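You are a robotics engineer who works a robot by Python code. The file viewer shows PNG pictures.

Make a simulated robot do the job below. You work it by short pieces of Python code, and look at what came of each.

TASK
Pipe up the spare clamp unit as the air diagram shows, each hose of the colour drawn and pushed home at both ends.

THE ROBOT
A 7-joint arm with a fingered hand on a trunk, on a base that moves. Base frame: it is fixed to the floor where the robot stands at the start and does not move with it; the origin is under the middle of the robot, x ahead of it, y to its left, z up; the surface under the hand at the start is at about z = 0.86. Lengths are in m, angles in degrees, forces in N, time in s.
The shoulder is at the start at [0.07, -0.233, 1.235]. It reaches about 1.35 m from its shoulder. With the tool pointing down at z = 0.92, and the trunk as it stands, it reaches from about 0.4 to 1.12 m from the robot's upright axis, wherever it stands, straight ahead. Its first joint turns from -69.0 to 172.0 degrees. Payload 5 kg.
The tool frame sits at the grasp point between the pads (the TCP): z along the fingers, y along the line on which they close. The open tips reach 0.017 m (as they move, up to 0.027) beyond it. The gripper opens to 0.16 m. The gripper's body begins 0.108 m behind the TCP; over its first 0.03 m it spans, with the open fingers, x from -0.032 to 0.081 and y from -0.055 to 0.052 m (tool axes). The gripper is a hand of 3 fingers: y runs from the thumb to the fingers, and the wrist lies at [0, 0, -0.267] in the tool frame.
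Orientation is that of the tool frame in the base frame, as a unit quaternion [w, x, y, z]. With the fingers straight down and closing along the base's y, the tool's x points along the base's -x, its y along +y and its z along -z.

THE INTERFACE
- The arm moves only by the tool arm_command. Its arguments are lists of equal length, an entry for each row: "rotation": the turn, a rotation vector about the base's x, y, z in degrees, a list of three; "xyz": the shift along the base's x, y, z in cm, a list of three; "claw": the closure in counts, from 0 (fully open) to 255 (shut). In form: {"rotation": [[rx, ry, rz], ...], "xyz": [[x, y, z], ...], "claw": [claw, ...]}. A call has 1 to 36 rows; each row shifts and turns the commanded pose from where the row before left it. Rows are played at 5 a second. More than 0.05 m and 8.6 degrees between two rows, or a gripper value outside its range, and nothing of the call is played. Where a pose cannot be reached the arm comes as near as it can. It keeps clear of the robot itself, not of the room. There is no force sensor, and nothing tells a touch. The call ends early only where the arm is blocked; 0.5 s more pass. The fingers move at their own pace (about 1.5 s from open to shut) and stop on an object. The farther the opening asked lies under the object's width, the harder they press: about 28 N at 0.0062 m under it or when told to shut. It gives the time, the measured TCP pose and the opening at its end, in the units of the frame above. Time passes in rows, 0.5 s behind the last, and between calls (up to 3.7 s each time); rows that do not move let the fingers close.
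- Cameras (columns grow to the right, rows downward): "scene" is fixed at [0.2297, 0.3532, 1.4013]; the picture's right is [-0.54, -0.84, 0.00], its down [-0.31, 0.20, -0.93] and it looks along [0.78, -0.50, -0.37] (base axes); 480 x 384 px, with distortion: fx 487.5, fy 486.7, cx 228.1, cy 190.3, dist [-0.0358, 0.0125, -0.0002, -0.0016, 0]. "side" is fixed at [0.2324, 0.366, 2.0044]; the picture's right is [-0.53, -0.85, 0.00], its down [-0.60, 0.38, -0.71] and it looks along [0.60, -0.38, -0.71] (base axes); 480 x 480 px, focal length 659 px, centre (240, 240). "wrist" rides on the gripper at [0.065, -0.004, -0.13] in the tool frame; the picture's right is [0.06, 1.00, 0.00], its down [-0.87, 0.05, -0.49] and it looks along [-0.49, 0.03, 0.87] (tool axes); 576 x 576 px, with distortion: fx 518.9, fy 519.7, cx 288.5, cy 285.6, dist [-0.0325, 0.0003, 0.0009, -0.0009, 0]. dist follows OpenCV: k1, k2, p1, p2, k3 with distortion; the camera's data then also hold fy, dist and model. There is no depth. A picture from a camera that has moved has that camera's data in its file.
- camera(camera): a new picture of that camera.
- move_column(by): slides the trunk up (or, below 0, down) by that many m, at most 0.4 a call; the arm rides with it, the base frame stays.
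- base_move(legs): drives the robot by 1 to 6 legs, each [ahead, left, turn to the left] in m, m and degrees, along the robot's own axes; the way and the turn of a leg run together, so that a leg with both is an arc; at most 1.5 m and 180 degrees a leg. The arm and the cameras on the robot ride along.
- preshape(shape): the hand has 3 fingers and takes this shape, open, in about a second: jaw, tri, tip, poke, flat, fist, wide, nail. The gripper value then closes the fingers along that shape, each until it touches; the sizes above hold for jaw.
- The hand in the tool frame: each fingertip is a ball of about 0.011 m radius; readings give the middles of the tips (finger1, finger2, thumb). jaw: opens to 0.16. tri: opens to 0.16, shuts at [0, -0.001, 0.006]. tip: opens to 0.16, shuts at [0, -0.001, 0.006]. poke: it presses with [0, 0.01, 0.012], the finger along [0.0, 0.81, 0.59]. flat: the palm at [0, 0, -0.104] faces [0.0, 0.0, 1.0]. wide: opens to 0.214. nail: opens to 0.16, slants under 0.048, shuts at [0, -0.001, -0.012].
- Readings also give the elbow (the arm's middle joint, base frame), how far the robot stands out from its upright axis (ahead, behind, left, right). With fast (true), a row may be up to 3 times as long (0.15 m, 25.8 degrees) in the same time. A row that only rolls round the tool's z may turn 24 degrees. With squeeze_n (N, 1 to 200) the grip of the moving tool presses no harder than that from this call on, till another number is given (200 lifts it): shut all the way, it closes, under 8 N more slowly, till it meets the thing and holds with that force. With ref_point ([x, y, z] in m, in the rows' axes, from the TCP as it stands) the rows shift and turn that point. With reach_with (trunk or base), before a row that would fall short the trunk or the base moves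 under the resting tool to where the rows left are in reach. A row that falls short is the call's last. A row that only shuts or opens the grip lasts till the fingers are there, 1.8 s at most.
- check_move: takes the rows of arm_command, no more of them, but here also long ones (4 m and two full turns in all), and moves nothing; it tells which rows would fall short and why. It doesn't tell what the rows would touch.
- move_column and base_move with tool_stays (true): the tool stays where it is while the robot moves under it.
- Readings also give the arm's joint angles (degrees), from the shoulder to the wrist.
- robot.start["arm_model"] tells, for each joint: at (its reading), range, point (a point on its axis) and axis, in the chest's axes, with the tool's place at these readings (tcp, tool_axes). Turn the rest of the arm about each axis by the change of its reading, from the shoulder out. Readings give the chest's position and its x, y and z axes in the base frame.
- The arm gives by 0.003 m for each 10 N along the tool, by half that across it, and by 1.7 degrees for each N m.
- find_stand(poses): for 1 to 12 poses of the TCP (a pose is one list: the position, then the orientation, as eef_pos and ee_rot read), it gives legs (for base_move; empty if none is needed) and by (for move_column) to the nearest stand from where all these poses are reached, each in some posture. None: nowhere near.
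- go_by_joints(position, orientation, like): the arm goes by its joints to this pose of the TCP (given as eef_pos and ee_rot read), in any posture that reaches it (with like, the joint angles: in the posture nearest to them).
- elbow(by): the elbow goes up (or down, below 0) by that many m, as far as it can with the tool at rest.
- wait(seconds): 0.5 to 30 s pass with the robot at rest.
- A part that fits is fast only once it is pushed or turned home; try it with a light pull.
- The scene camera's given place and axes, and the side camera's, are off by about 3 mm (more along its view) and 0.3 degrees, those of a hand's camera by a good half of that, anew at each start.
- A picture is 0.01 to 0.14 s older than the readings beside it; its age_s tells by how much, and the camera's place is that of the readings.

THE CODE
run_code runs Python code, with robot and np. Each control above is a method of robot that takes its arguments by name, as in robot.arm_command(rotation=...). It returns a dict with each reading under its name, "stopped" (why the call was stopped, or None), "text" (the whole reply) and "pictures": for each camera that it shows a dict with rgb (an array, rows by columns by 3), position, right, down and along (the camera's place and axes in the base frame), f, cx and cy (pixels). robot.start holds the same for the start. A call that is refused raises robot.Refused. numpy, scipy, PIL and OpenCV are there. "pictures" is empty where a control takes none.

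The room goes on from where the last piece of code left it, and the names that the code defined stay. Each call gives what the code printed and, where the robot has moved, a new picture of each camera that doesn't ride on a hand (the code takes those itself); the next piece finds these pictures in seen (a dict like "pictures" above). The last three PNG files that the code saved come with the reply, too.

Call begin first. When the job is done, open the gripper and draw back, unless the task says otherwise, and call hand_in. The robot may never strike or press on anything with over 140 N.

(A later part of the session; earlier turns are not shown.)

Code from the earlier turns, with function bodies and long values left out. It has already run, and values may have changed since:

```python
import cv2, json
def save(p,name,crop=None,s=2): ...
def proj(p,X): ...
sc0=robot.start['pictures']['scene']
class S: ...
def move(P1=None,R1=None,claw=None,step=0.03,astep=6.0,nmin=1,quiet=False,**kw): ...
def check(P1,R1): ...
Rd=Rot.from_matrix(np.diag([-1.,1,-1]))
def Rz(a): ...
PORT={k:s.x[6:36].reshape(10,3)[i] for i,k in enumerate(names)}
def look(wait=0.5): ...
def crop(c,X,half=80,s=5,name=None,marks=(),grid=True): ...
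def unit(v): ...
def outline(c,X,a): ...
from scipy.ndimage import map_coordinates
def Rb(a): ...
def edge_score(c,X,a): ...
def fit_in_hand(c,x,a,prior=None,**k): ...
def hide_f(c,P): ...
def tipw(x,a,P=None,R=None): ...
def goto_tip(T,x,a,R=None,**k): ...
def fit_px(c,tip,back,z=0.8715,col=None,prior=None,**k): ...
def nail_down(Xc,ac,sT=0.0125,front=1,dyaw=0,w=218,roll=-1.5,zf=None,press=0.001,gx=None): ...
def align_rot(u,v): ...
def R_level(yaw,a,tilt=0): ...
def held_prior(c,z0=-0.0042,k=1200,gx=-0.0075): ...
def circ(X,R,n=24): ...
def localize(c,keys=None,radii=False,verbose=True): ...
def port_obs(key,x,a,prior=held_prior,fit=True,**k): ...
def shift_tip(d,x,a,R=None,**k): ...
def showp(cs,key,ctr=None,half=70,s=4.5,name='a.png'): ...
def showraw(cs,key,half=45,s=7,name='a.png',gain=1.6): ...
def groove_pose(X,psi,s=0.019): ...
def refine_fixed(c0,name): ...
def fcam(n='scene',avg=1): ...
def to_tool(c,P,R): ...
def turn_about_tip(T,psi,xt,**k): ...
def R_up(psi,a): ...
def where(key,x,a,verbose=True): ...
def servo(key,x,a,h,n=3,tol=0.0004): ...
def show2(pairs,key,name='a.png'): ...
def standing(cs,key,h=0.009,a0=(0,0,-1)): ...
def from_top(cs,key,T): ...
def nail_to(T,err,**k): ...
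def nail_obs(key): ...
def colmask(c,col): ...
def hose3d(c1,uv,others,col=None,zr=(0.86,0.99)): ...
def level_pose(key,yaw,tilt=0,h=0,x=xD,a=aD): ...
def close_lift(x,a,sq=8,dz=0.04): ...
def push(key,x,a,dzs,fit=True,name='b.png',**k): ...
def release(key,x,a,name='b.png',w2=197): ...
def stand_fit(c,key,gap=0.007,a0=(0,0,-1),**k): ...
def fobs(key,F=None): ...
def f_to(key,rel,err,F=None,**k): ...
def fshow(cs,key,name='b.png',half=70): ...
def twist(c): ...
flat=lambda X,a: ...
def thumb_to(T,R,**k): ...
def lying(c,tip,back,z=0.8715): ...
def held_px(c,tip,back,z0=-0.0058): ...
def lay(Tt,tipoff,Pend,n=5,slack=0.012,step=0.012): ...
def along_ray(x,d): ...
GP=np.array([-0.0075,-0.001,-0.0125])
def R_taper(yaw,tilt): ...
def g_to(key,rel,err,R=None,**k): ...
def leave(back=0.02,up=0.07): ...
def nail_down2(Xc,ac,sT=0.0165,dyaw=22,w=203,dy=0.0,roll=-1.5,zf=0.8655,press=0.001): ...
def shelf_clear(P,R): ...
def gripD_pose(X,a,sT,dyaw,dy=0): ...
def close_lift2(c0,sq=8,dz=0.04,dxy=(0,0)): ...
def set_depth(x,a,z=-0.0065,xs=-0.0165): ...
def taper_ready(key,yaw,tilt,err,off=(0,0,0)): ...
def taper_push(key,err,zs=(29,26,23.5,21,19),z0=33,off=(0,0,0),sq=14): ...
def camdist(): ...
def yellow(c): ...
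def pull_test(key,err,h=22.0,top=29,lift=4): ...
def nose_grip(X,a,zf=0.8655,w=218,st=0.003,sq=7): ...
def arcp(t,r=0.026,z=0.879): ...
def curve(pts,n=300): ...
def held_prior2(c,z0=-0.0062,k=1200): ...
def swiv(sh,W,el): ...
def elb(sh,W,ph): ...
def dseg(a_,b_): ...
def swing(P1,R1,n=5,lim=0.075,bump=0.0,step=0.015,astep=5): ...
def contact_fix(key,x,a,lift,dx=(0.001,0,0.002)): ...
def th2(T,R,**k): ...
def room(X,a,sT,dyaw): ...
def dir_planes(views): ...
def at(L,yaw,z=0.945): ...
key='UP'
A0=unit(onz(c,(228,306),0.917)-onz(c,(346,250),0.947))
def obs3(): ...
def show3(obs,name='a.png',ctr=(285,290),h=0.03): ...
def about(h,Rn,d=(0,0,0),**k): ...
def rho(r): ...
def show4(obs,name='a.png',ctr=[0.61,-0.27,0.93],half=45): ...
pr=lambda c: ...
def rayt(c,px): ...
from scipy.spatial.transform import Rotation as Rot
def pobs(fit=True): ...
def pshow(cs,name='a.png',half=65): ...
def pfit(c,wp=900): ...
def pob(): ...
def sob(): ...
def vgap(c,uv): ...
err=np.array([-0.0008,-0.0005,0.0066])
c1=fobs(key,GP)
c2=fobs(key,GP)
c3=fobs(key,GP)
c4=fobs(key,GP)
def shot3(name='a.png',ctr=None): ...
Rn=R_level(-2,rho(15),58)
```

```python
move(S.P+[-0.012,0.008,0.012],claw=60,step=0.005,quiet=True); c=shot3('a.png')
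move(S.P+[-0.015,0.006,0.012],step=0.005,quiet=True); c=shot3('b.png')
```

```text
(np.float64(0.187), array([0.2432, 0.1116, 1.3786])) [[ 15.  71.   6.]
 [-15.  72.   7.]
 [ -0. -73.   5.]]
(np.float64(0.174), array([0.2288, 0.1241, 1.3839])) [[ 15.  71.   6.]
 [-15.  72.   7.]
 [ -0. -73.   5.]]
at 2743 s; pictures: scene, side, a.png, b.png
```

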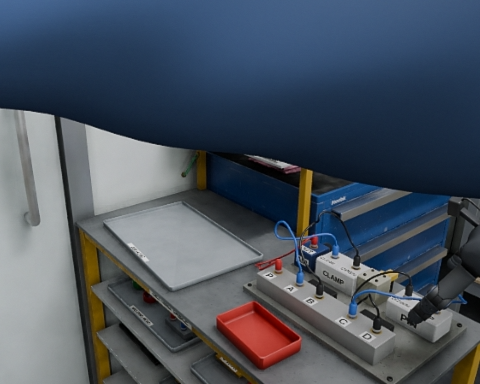

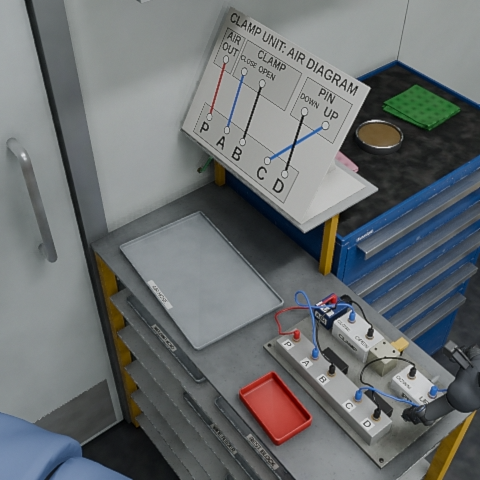

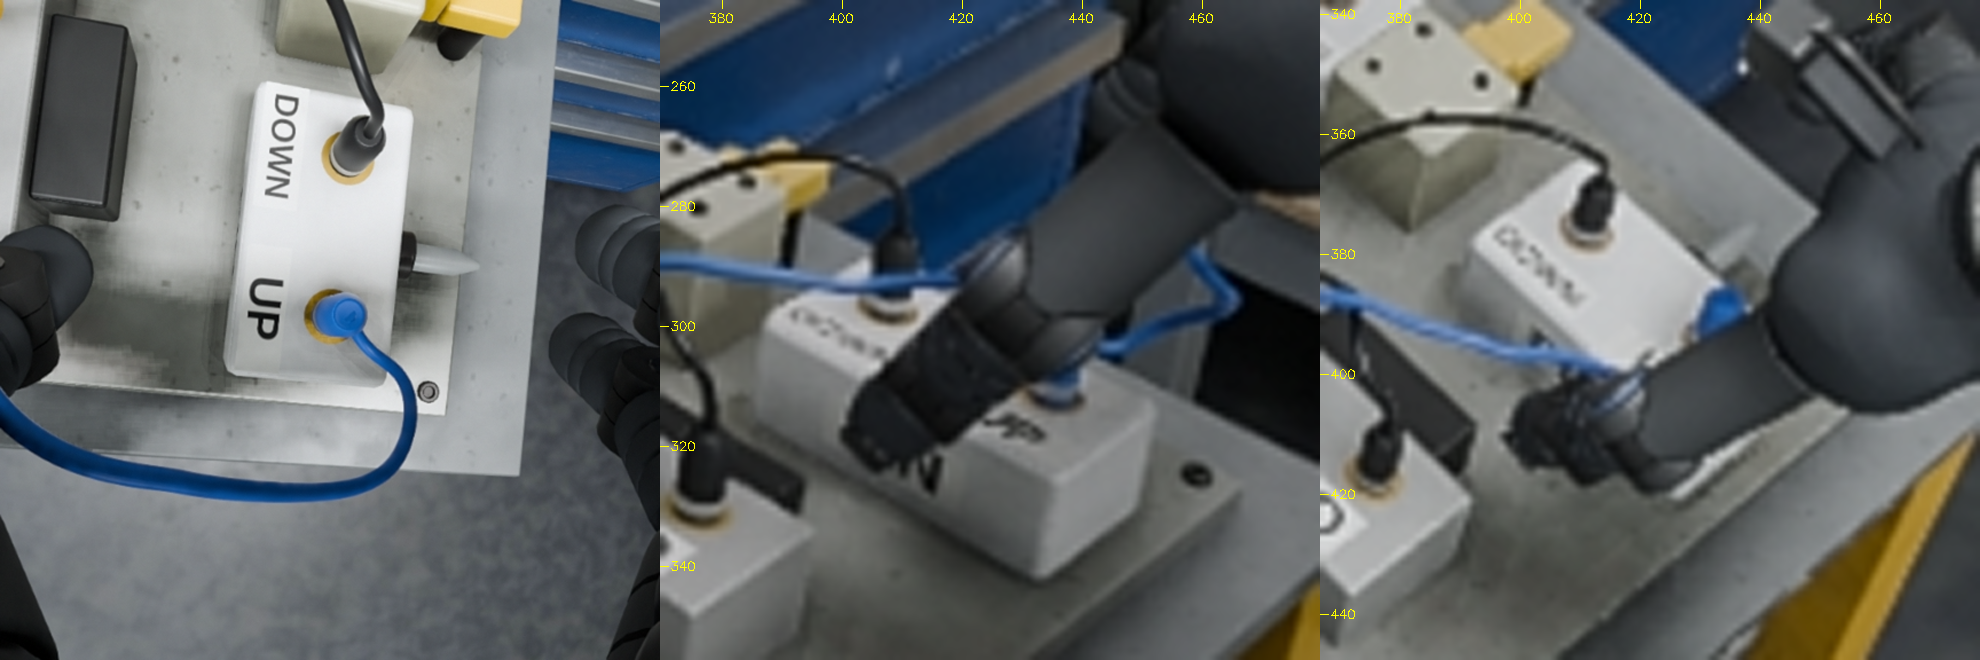

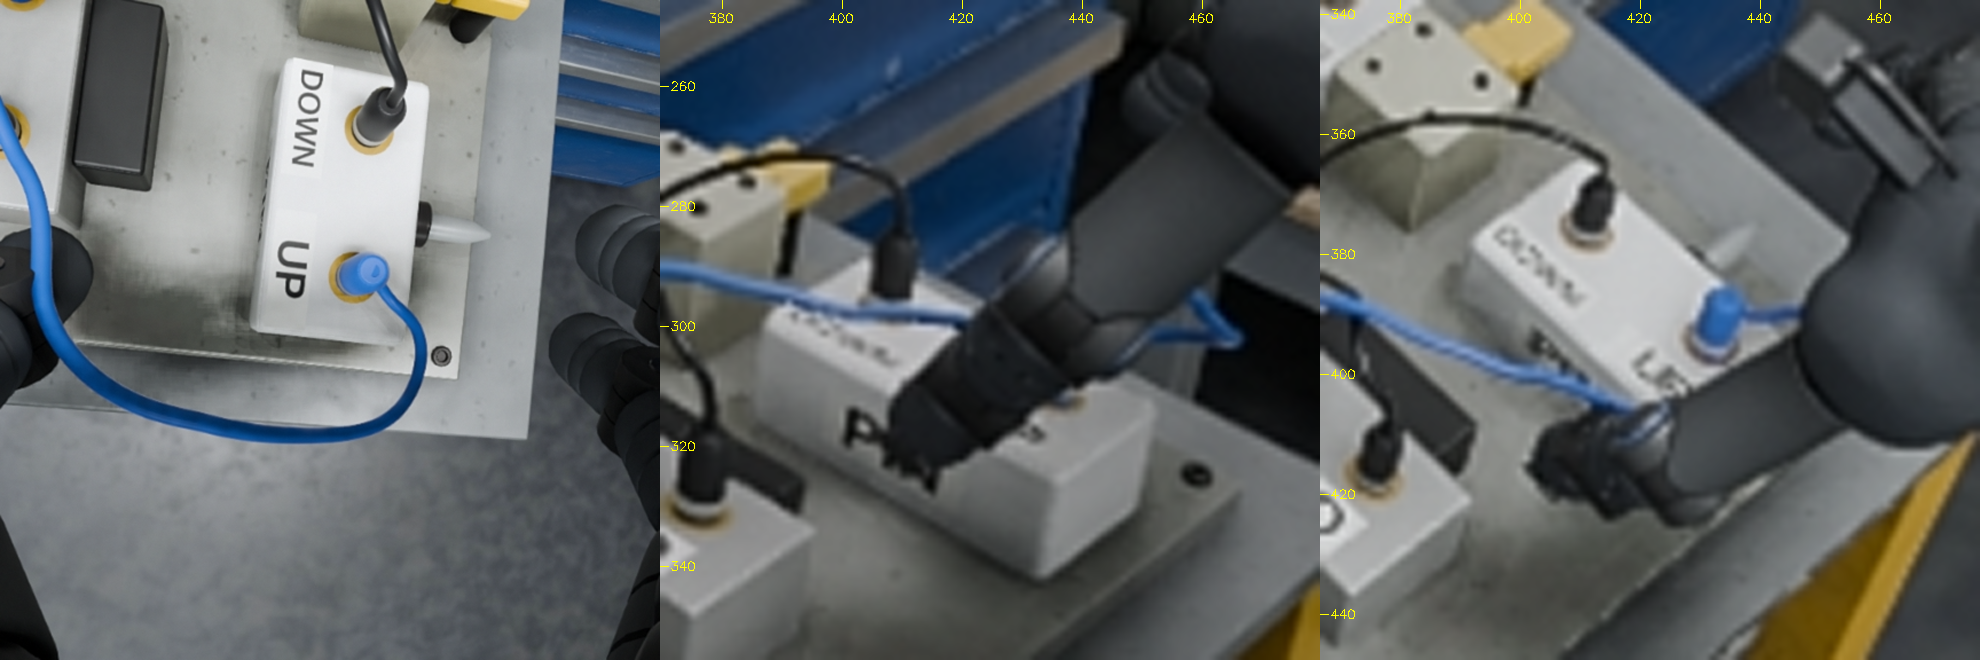

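```python
move(S.P+[-0.018,0.006,0.012],claw=30,step=0.005,quiet=True); c=shot3('a.png')
move(S.P+[-0.02,0.004,0.02],step=0.005,quiet=True); c=shot3('b.png')
```

```text
(np.float64(0.164), array([0.2209, 0.1356, 1.3897])) [[ 15.  81.   7.]
 [-16.  81.   7.]
 [ -0. -83.   5.]]
(np.float64(0.154), array([0.2141, 0.1472, 1.4047])) [[ 15.  81.   7.]
 [-16.  81.   7.]
 [ -0. -83.   5.]]
at 2748 s; pictures: scene, side, a.png, b.png
```

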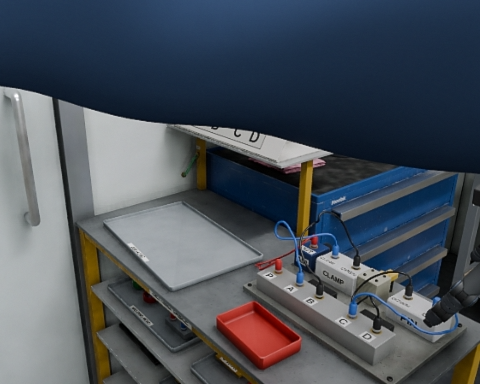

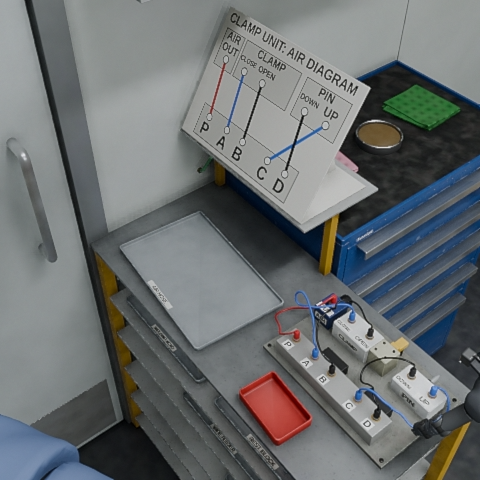

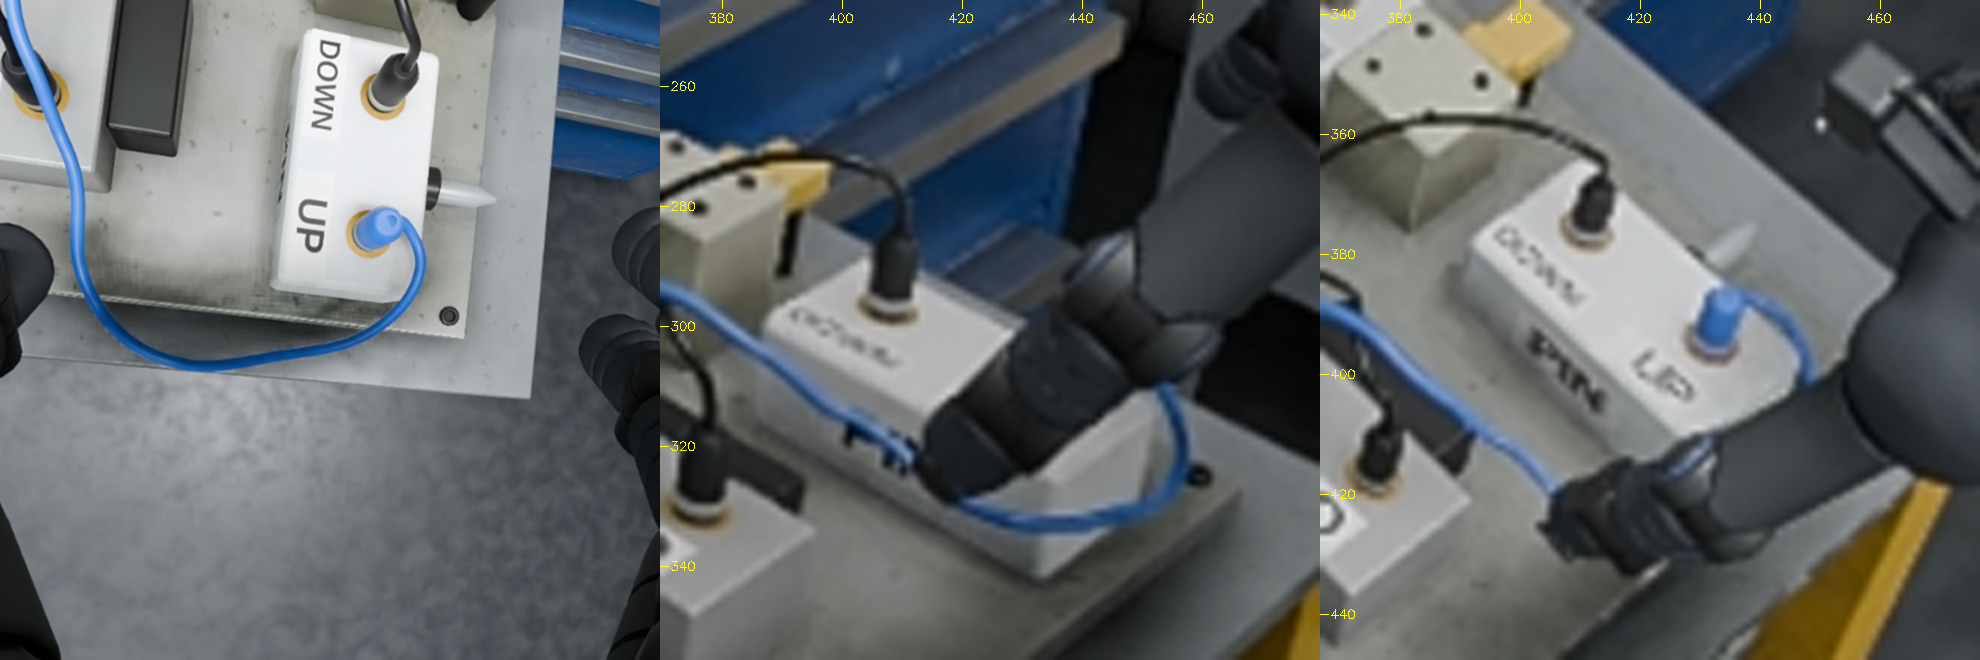

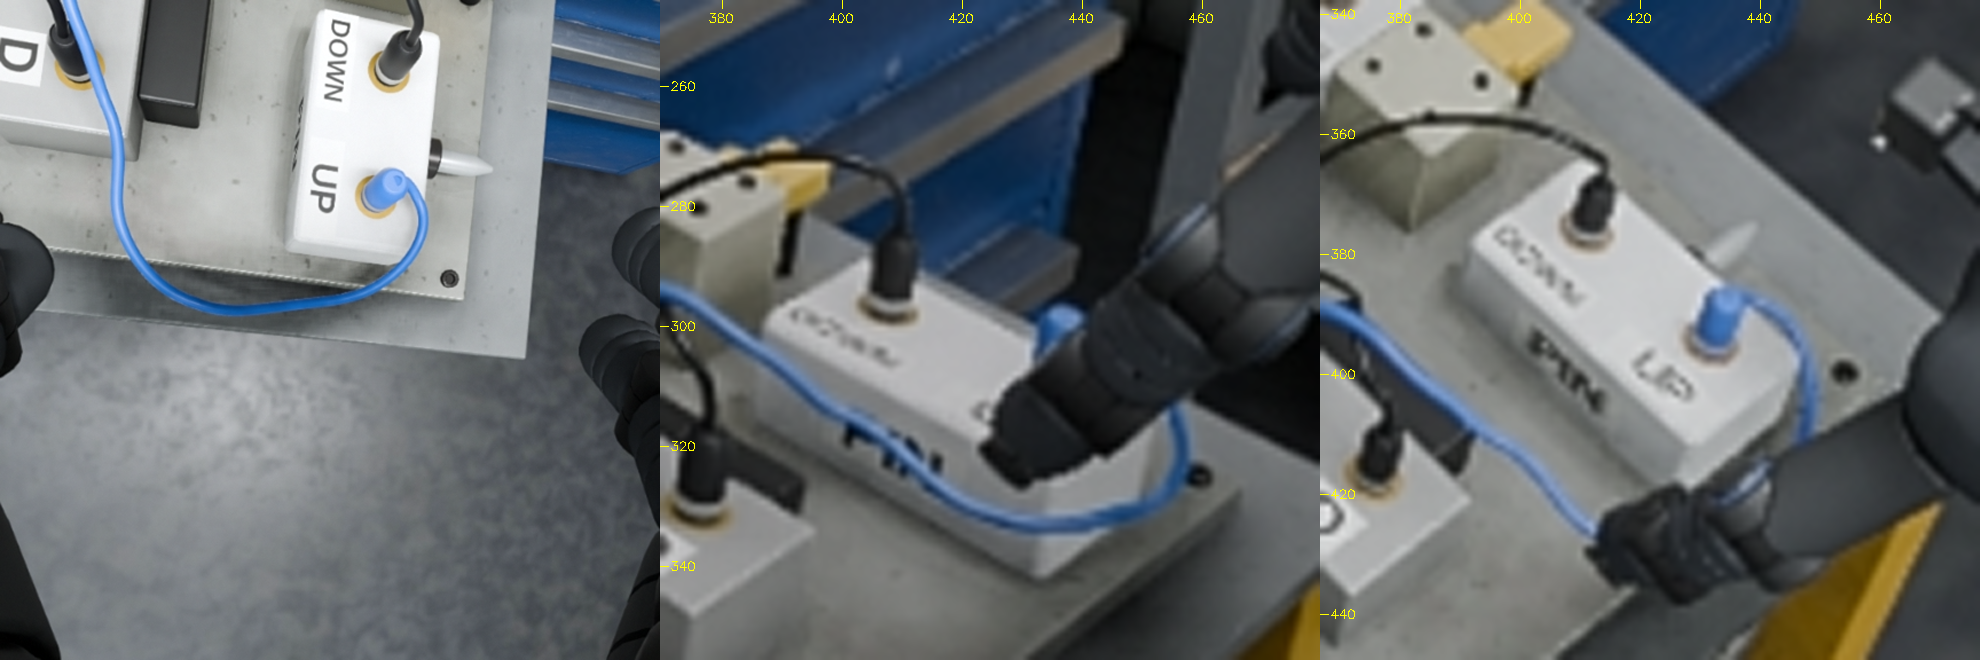

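```python
print(S.P)
Rn=R_level(0,rho(0),25); P1=np.array([0.52,-0.27,0.985]); print(check(P1,Rn))
move(P1,Rn,claw=0,step=0.01,astep=4,quiet=True); print(camdist())
Rn=R_level(0,rho(0),0); P1=np.array([0.525,-0.27,0.955]); print(check(P1,Rn))
if camdist()[0]>0.12:
    move(P1,Rn,step=0.01,astep=4,quiet=True); print(camdist())
c=localize(look(0.8)); save(c['rgb'],'a.png',s=2.5)
save(np.hstack([crop(c,PORT[k]+[0,0,0.015],50,6,marks=outline(c,PORT[k]+[0,0,0.0003],np.array([0,0,-1.])) if m else []) for k,m in (('UP',0),('UP',1),('D',1))]),'b.png',s=1)
```

```text
[ 0.5573 -0.2767  0.9907]
every row is in reach
fingertips at the last pose, as now bent (base frame): [[0.53, -0.35, 1.003], [0.516, -0.349, 0.976], [0.529, -0.186, 0.99]]
(np.float64(0.13), array([0.1973, 0.1841, 1.3326]))
every row is in reach
fingertips at the last pose, as now bent (base frame): [[0.529, -0.36, 0.976], [0.529, -0.36, 0.946], [0.535, -0.177, 0.964]]
(np.float64(0.186), array([0.2381, 0.1769, 1.2393]))
localize ['D', 'UP'] d mm [ 0.  -1.5 -0.3] rot [-0.03  0.01 -0.05] res 0.0
at 2753 s; pictures: scene, side, a.png, b.png
```

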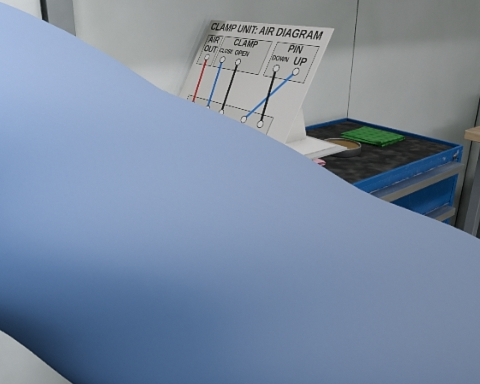

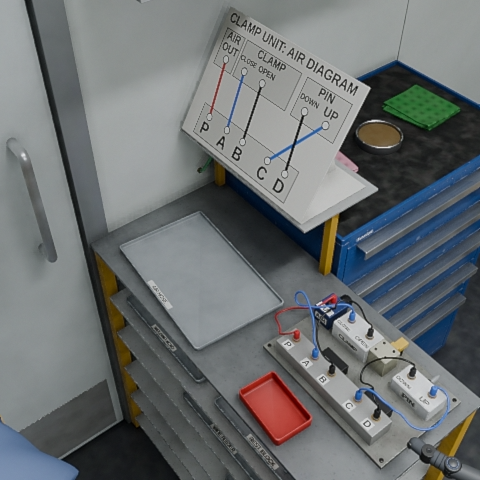

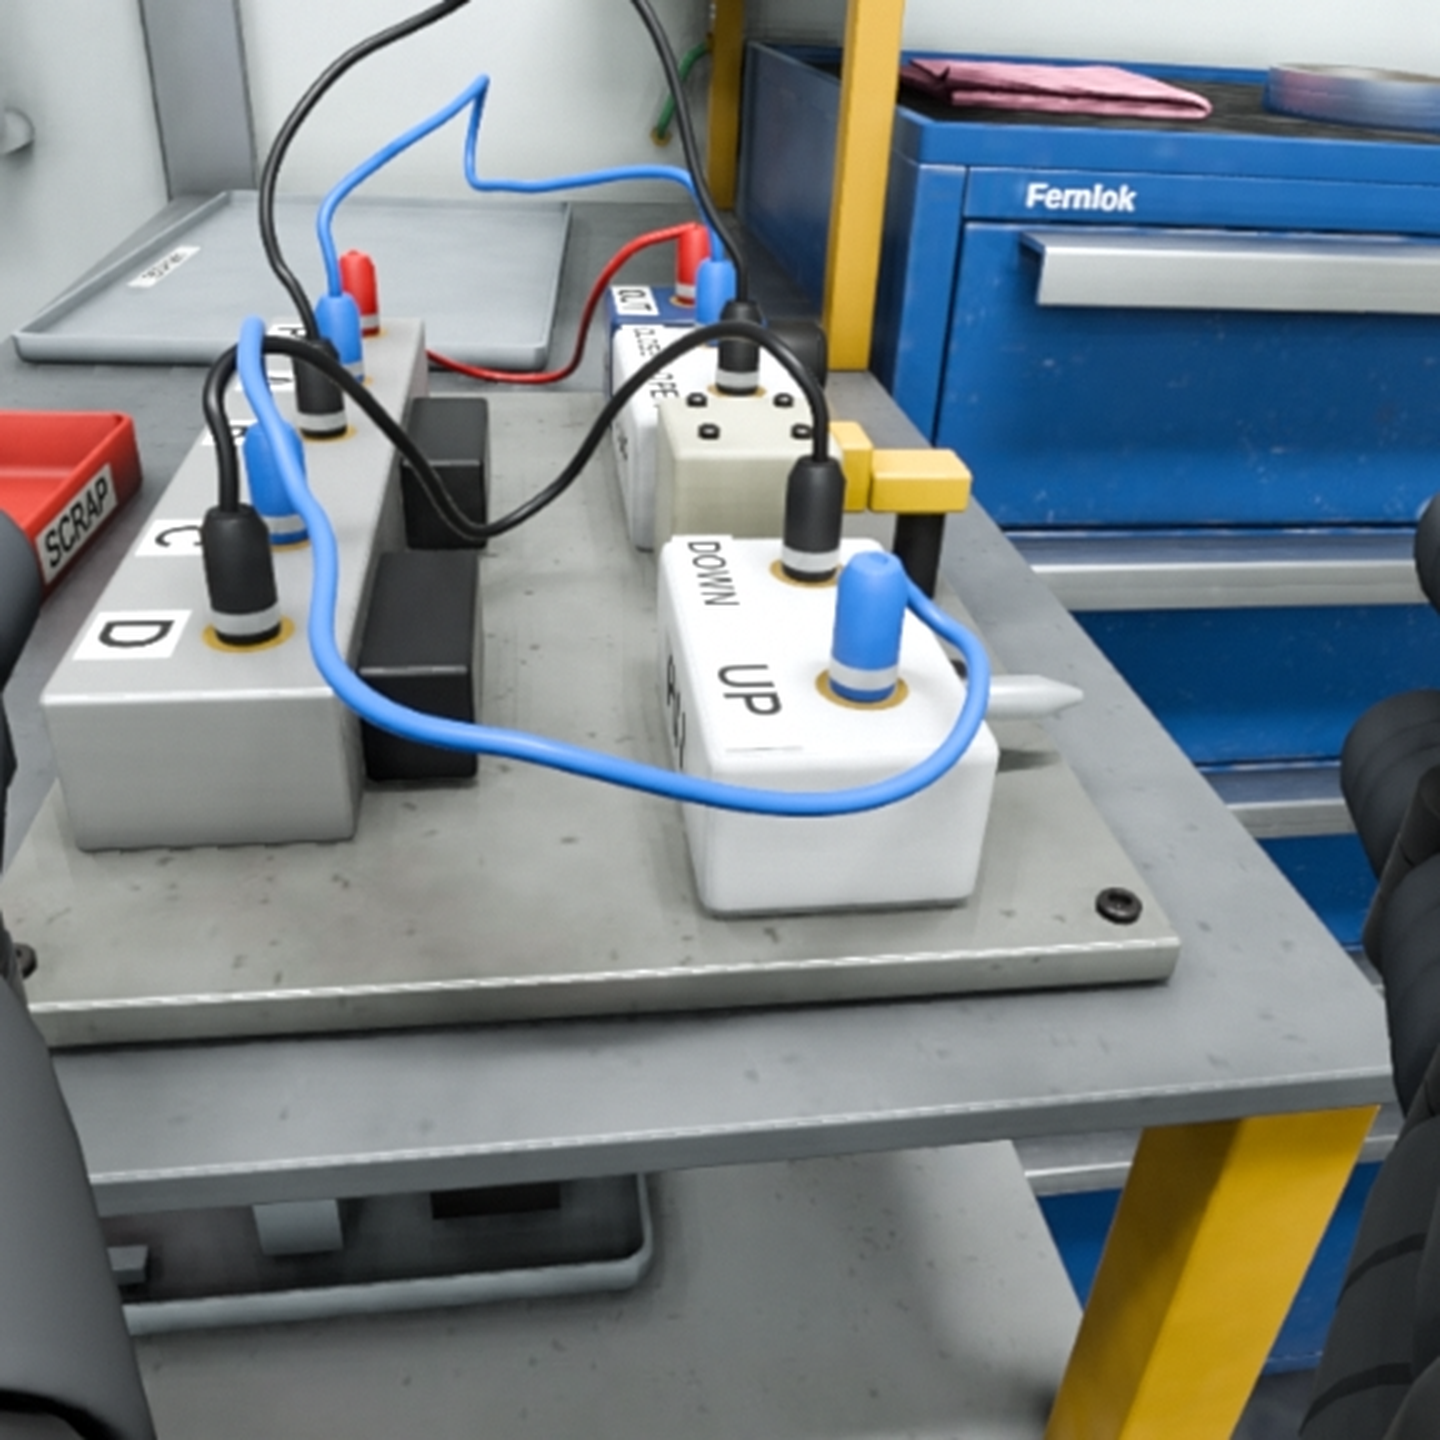

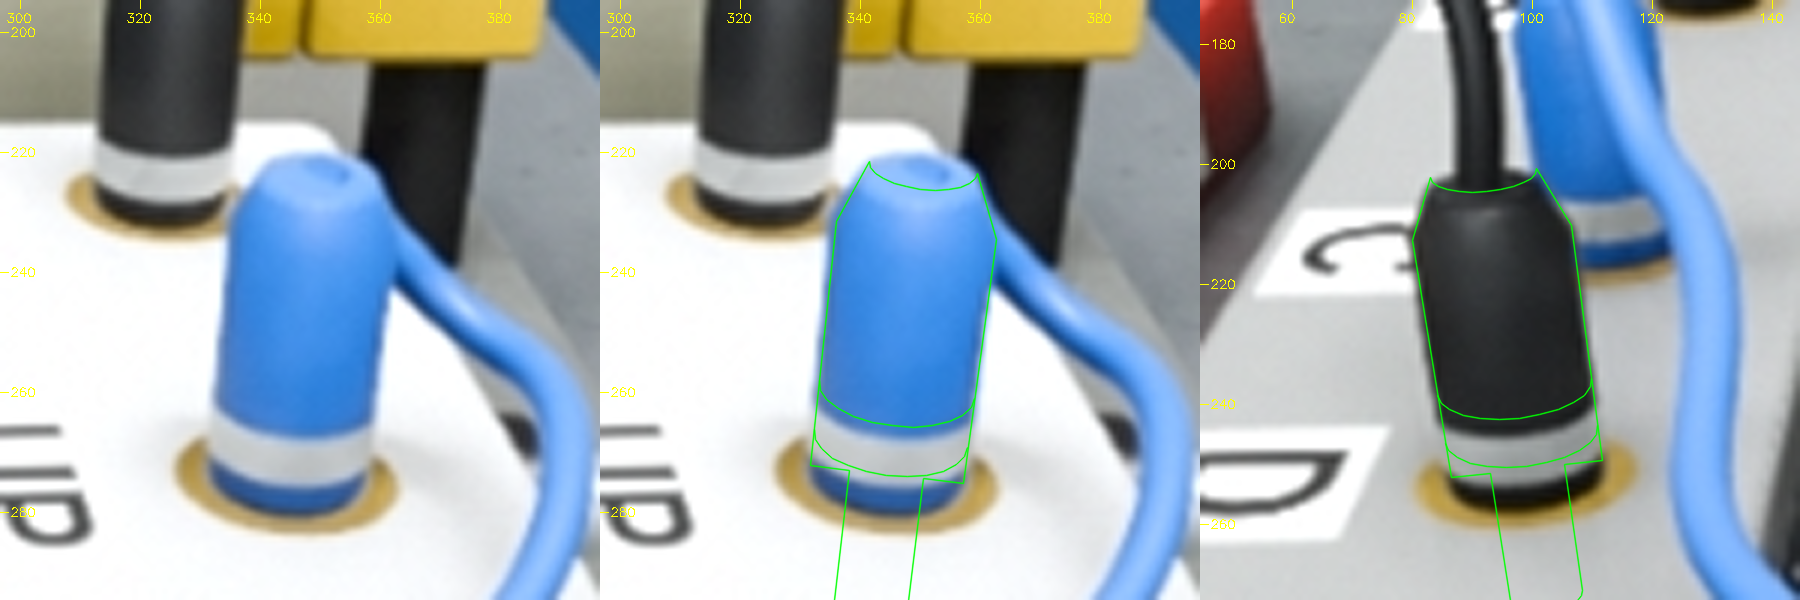

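```python
c_low=c
im0=np.hstack([crop(c,PORT[k]+[0,0,0.015],35,9) for k in ('P','OUT')])
move([0.52,-0.25,1.06],R_level(0,rho(0),10),step=0.02,quiet=True); print(camdist())
Rn=R_level(0,rho(0),15); P1=np.array([0.70,-0.22,1.085]); print(check(P1,Rn))
move([0.58,-0.23,1.085],Rn,step=0.02,quiet=True); print(camdist())
move(P1,Rn,step=0.02,quiet=True); print(camdist())
c=localize(look(0.8)); save(c['rgb'],'a.png',s=2.5)
save(np.vstack([im0,np.hstack([crop(c,PORT[k]+[0,0,0.015],35,9) for k in ('P','OUT')])]),'b.png',s=1)
```

```text
(np.float64(0.111), array([0.1776, 0.2236, 1.3051]))
every row is in reach
fingertips at the last pose, as now bent (base frame): [[0.707, -0.31, 1.104], [0.7, -0.31, 1.075], [0.71, -0.127, 1.091]]
(np.float64(0.098), array([0.1694, 0.2375, 1.3115]))
(np.float64(0.134), array([0.1906, 0.2139, 1.2774]))
localize ['A', 'B', 'CLOSE', 'OPEN', 'OUT', 'P'] d mm [-2.2 -0.5  0. ] rot [-0.03  0.06 -0.61] res 0.0
at 2758 s; pictures: scene, side, a.png, b.png
```

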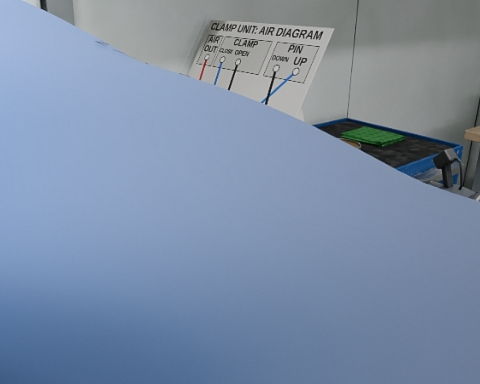

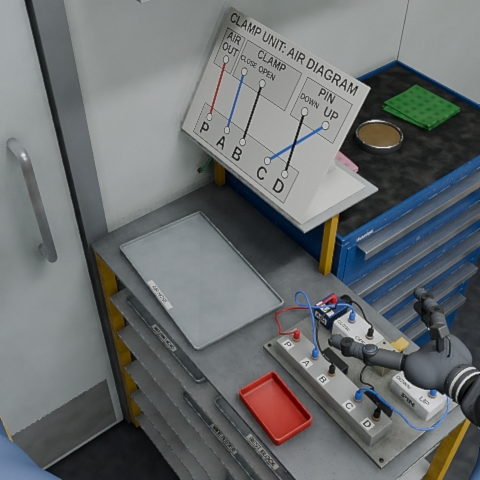

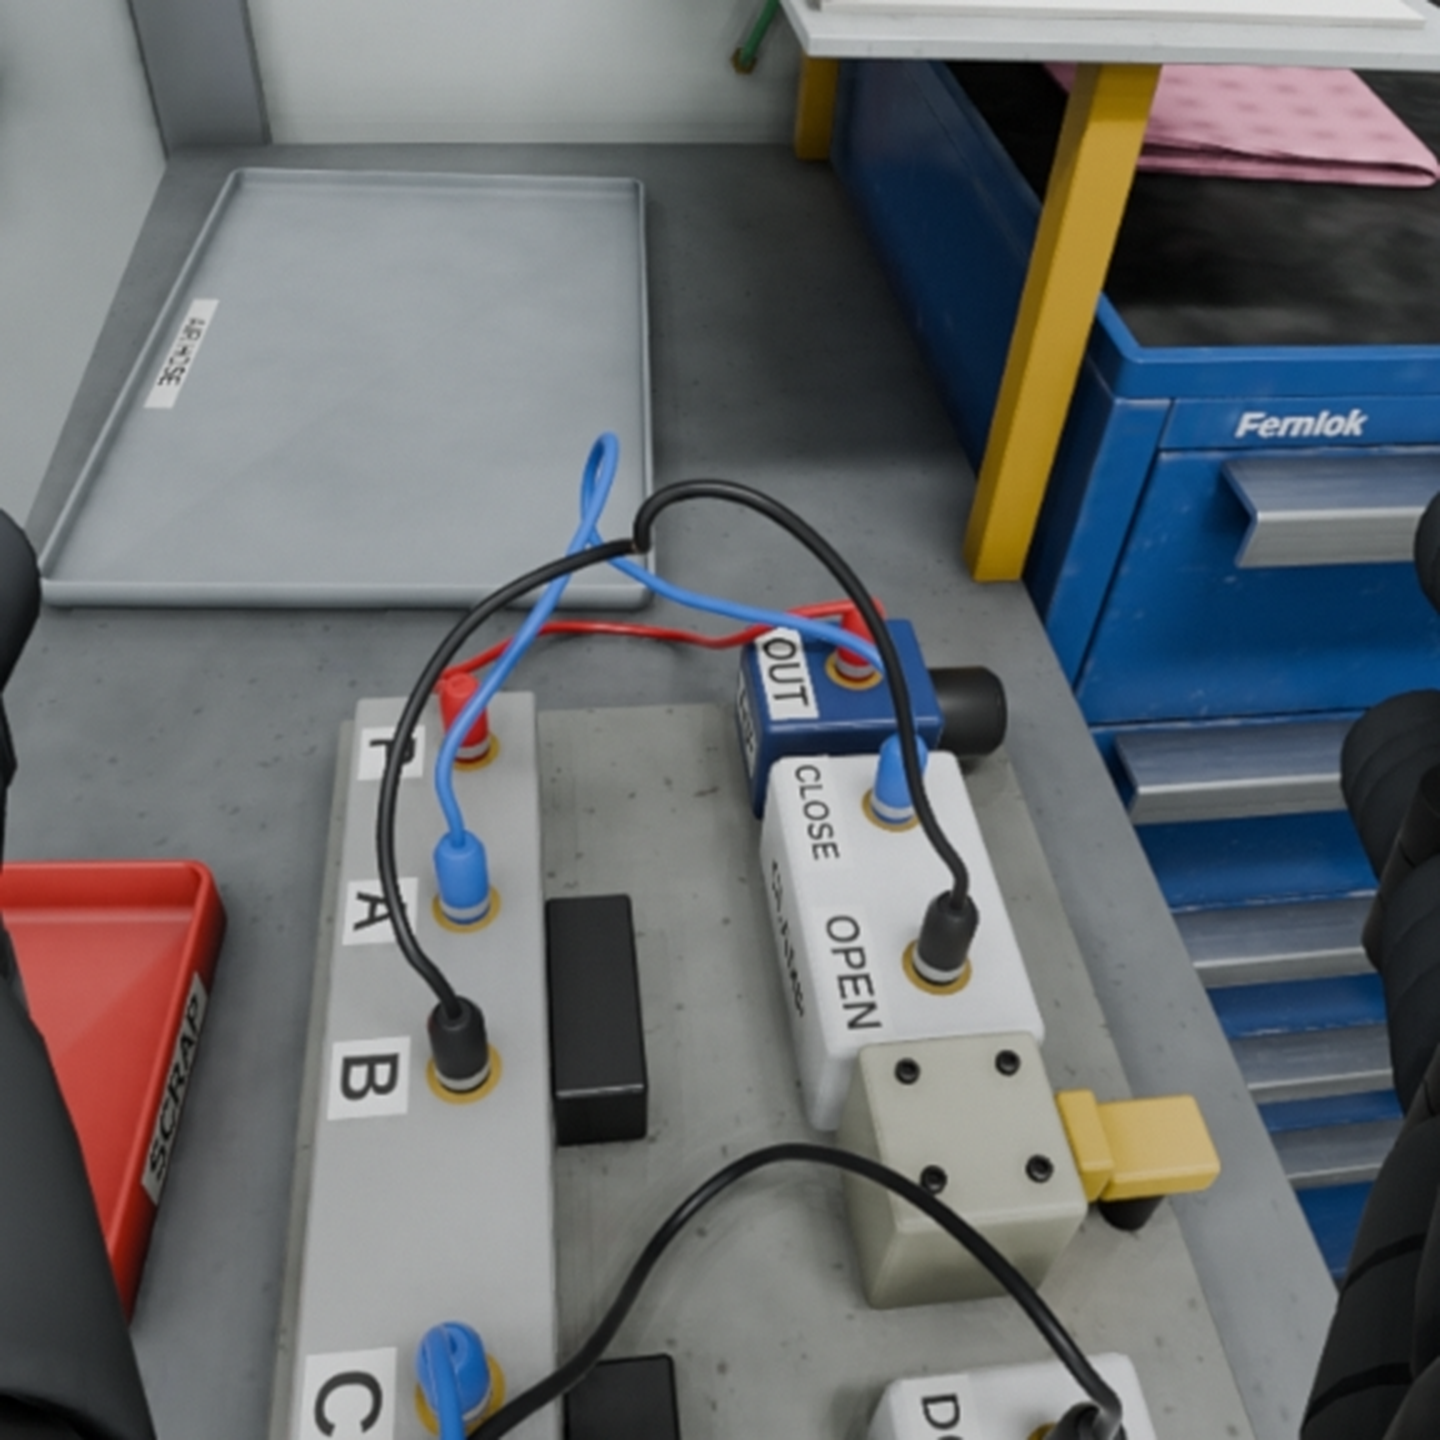

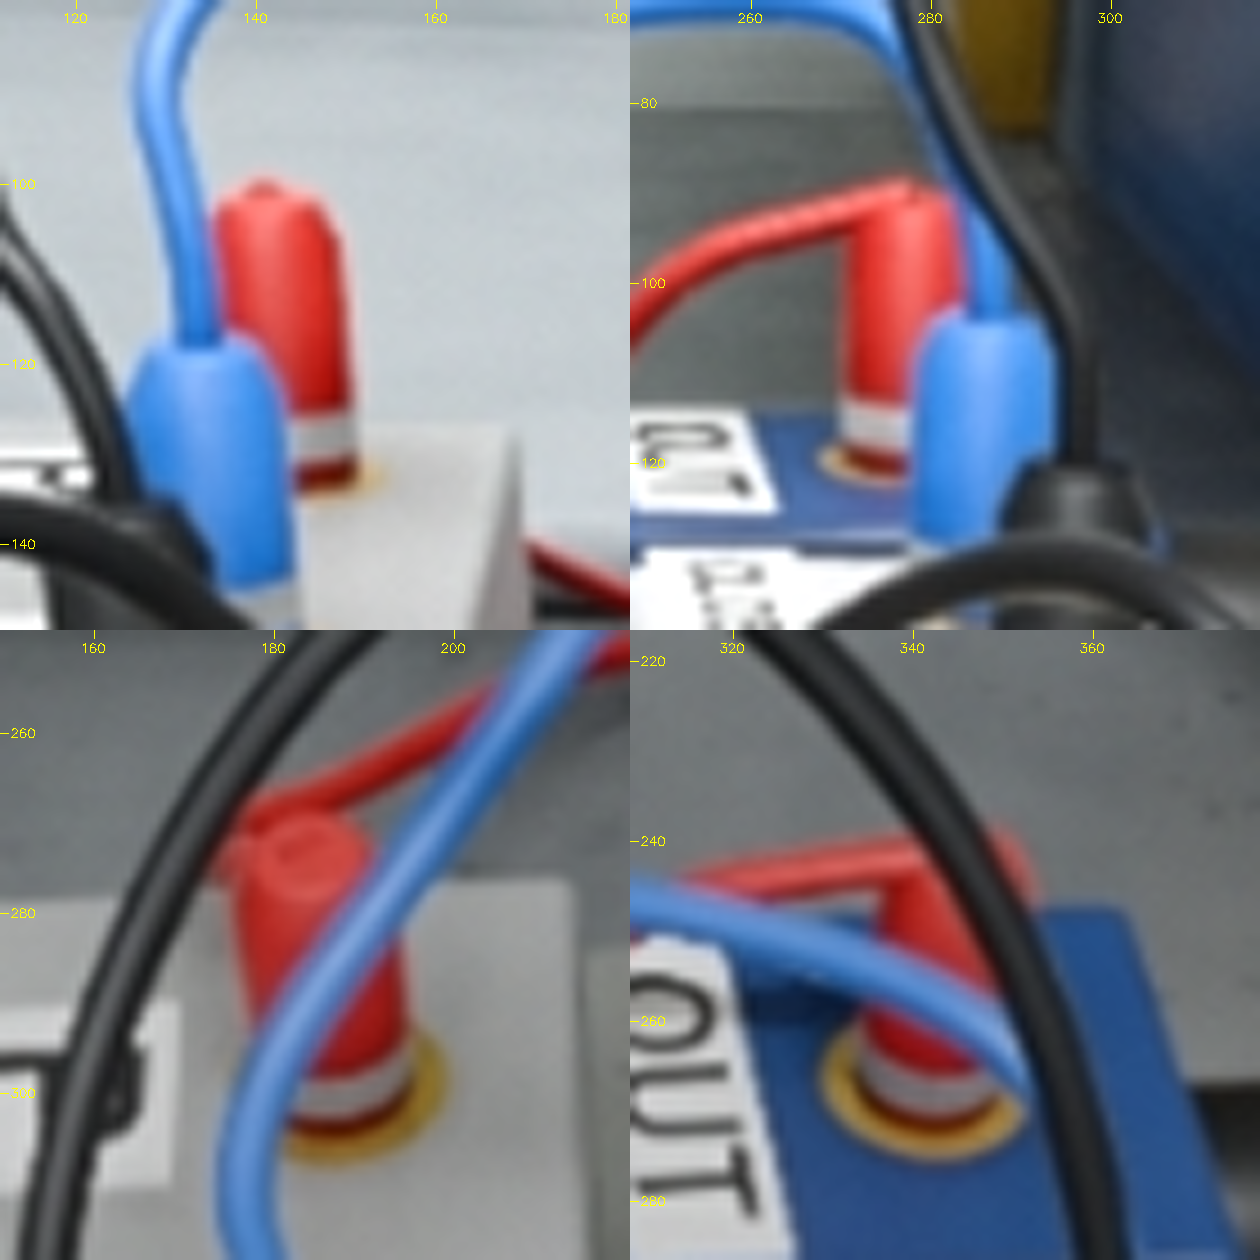

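```python
c_far=c
def band(c,k):
    # brightness profile up the side of the plug that faces the camera
    v=unit((c['position']-PORT[k])*[1,1,0]); t=np.cross([0,0,1],v)
    zs=np.arange(-0.002,0.013,0.0001); img=np.asarray(c['rgb']).astype(float); mn=img.min(2)
    prof=[]
    for an in (-0.35,0,0.35):
        P=PORT[k]+0.006*(np.cos(an)*v+np.sin(an)*t)+zs[:,None]*[0,0,1]; uv=proj(c,P); prof.append(map_coordinates(mn,[uv[:,1],uv[:,0]],order=1))
    p=np.mean(prof,0); m=(zs>0.001); i=np.argmax(np.where(m,p,0)); lo=min(p[m].min(),p.min()); th=(p[i]+lo)/2
    j=i
    while j>0 and p[j]>th: j-=1
    l=i
    while l<len(p)-1 and p[l]>th: l+=1
    return round(zs[j]*1e3,1),round(zs[l]*1e3,1)
tiles=[]
for k in PORT:
    cc=c_far if k in ('P','A','B','OUT','CLOSE','OPEN') else c_low
    cl=localize(cc,keys=[k],verbose=False)
    print(k,band(cl,k))
    tiles.append(cv2.resize(crop(cl,PORT[k]+[0,0,0.008],24,8,marks=[PORT[k]]),(380,380)))
save(np.vstack([np.hstack(tiles[:5]),np.hstack(tiles[5:])]),'a.png',s=1); print(list(PORT))
```

```text
P (np.float64(2.2), np.float64(7.1))
A (np.float64(3.0), np.float64(7.5))
B (np.float64(1.0), np.float64(5.5))
no ring seen
C (np.float64(2.2), np.float64(6.5))
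D (np.float64(1.6), np.float64(6.2))
OUT (np.float64(2.2), np.float64(7.0))
CLOSE (np.float64(2.1), np.float64(6.4))
OPEN (np.float64(2.5), np.float64(7.1))
DOWN (np.float64(2.2), np.float64(6.9))
UP (np.float64(2.5), np.float64(6.9))
['P', 'A', 'B', 'C', 'D', 'OUT', 'CLOSE', 'OPEN', 'DOWN', 'UP']
at 2758 s; pictures: a.png
```

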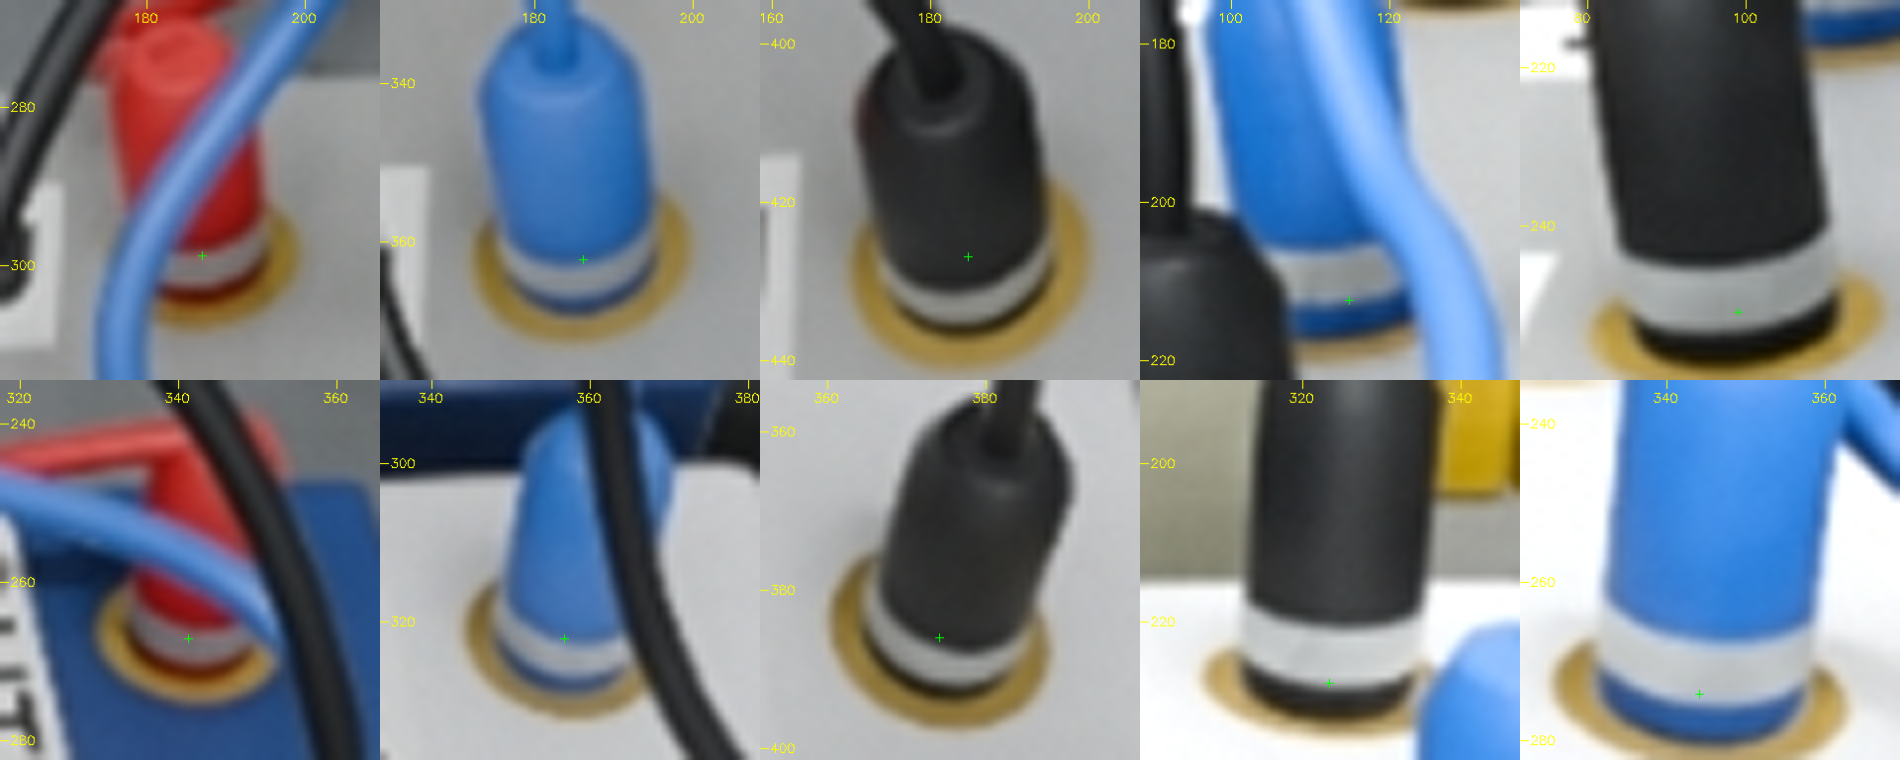

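```python
Rn=R_level(-15,rho(0),50); P1=np.array([0.72,-0.20,1.13]); print(check(P1,Rn))
P0,R0=S.P.copy(),S.R
from scipy.spatial.transform import Slerp
sl=Slerp([0,1],Rot.concatenate([R0,Rn]))
for t in (0.25,0.5,0.75,1):
    move(P0+(P1-P0)*t,sl(t),step=0.02,quiet=True); d=camdist(); print(d,S.last['joint angles'] if 'joint angles' in S.last else '')
    if d[0]<0.09: break
```

```text
every row is in reach
fingertips at the last pose, as now bent (base frame): [[0.709, -0.291, 1.144], [0.687, -0.284, 1.124], [0.751, -0.112, 1.131]]
(np.float64(0.12), array([0.1839, 0.2179, 1.2968])) [54.9, 65.1, -61.0, 101.5, -41.8, 31.5, 142.8]
(np.float64(0.116), array([0.1823, 0.2077, 1.3165])) [59.0, 65.3, -61.2, 106.3, -48.1, 21.6, 147.7]
(np.float64(0.123), array([0.1903, 0.1921, 1.3345])) [64.7, 64.4, -62.9, 110.0, -55.4, 13.2, 154.2]
(np.float64(0.142), array([0.2075, 0.1664, 1.3499])) [69.7, 61.8, -63.7, 113.0, -64.3, 5.3, 161.3]
at 2762 s; pictures: scene, side
```

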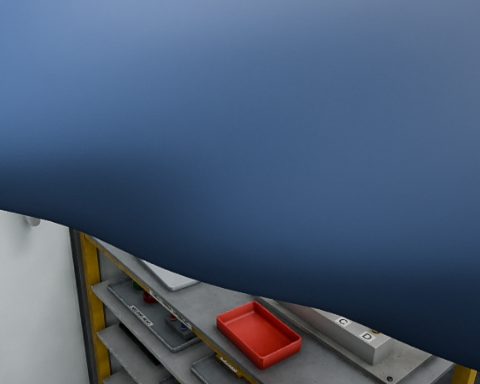

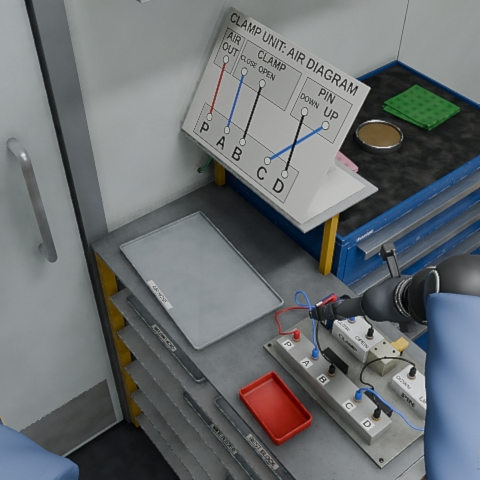

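```python
Rn=Rz(-110)*Rd; P1=np.array([0.58,-0.33,1.16]); t=check(P1,Rn); print(t)
if t.startswith('every row'): swing(P1,Rn,n=7,lim=0.085)
```

```text
every row is in reach
fingertips at the last pose, as now bent (base frame): [[0.672, -0.347, 1.164], [0.661, -0.376, 1.164], [0.495, -0.296, 1.158]]
camdist [0.164, 0.18, 0.207, 0.243, 0.267, 0.293, 0.307] [116.3, 41.1, -124.2, 85.4, -72.5, 20.0, 68.3]
at 2771 s; pictures: scene, side
```

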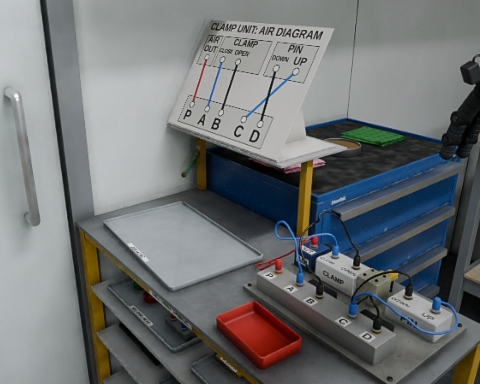

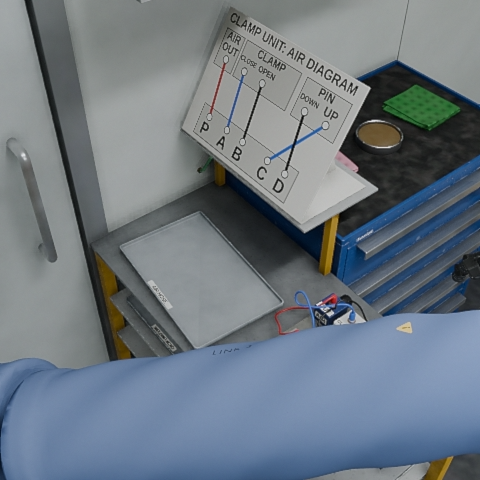

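```python
robot.wait(seconds=10)
s1=fcam('scene',4)
save(np.hstack([crop(s1,(255,85),75,6),crop(s1,(358,290),112.5,4)]),'a.png',s=1)
A0=np.asarray(sc0['rgb']).astype(np.uint8); A1=np.asarray(s1['rgb']).astype(np.uint8)
save(np.hstack([A0,A1]),'b.png',s=2)
c=look(0.5); save(c['rgb'],'c.png',s=2); print(S.last['text'])
```

```text
Traceback (most recent call last):
  File "code401", line 3, in <module>
    save(np.hstack([crop(s1,(255,85),75,6),crop(s1,(358,290),112.5,4)]),'a.png',s=1)
                                           ~~~~^^^^^^^^^^^^^^^^^^^^^^
  File "code14", line 19, in crop
    im=np.asarray(c['rgb']).astype(np.uint8)[y0:y0+2*half,x0:x0+2*half]
       ~~~~~~~~~~~~~~~~~~~~~~~~~~~~~~~~~~~~~^^^^^^^^^^^^^^^^^^^^^^^^^^^
TypeError: slice indices must be integers or None or have an __index__ method
at 2781 s; pictures: scene, side
```

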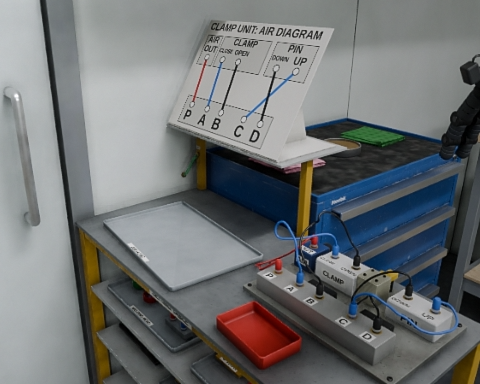

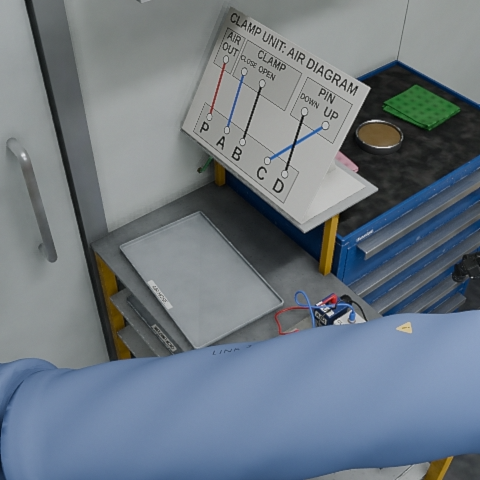

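```python
save(np.hstack([crop(s1,(255,85),75,6),cv2.resize(crop(s1,(358,272),110,4),(900,900))]),'a.png',s=1)
A0=np.asarray(sc0['rgb']).astype(np.uint8); A1=np.asarray(s1['rgb']).astype(np.uint8)
save(np.hstack([A0,A1]),'b.png',s=2)
c=look(0.5); save(c['rgb'],'c.png',s=2); print(S.last['text'])
```

```text
time: 2781.1
eef_pos: [0.579, -0.3295, 1.1656]
ee_rot: [0.024, 0.824, 0.566, 0.002]
gripper_width: 0.1601
shape: nail
fingertips: [[0.0151, 0.091, 0.0062], [-0.015, 0.091, 0.0071], [0.0005, -0.0915, 0.0045]]
joint angles: [116.3, 41.0, -124.1, 85.4, -72.5, 20.0, 68.4]
elbow: [0.3537, 0.0543, 1.6128]
trunk travel left (down, up): [-0.825, 0.115]
robot x, y, heading: [0.8793, 0.5819, -84.7]
stands out: [0.948, 0.28, 0.28, 0.686]
chest position: [0.8757, 0.5737, 1.4361]
chest axes: [[0.0921, -0.9957, -0.0049], [0.9957, 0.0921, 0.0046], [-0.0041, -0.0053, 1.0]]
at 2781 s; pictures: scene, side, a.png, b.png, c.png
```

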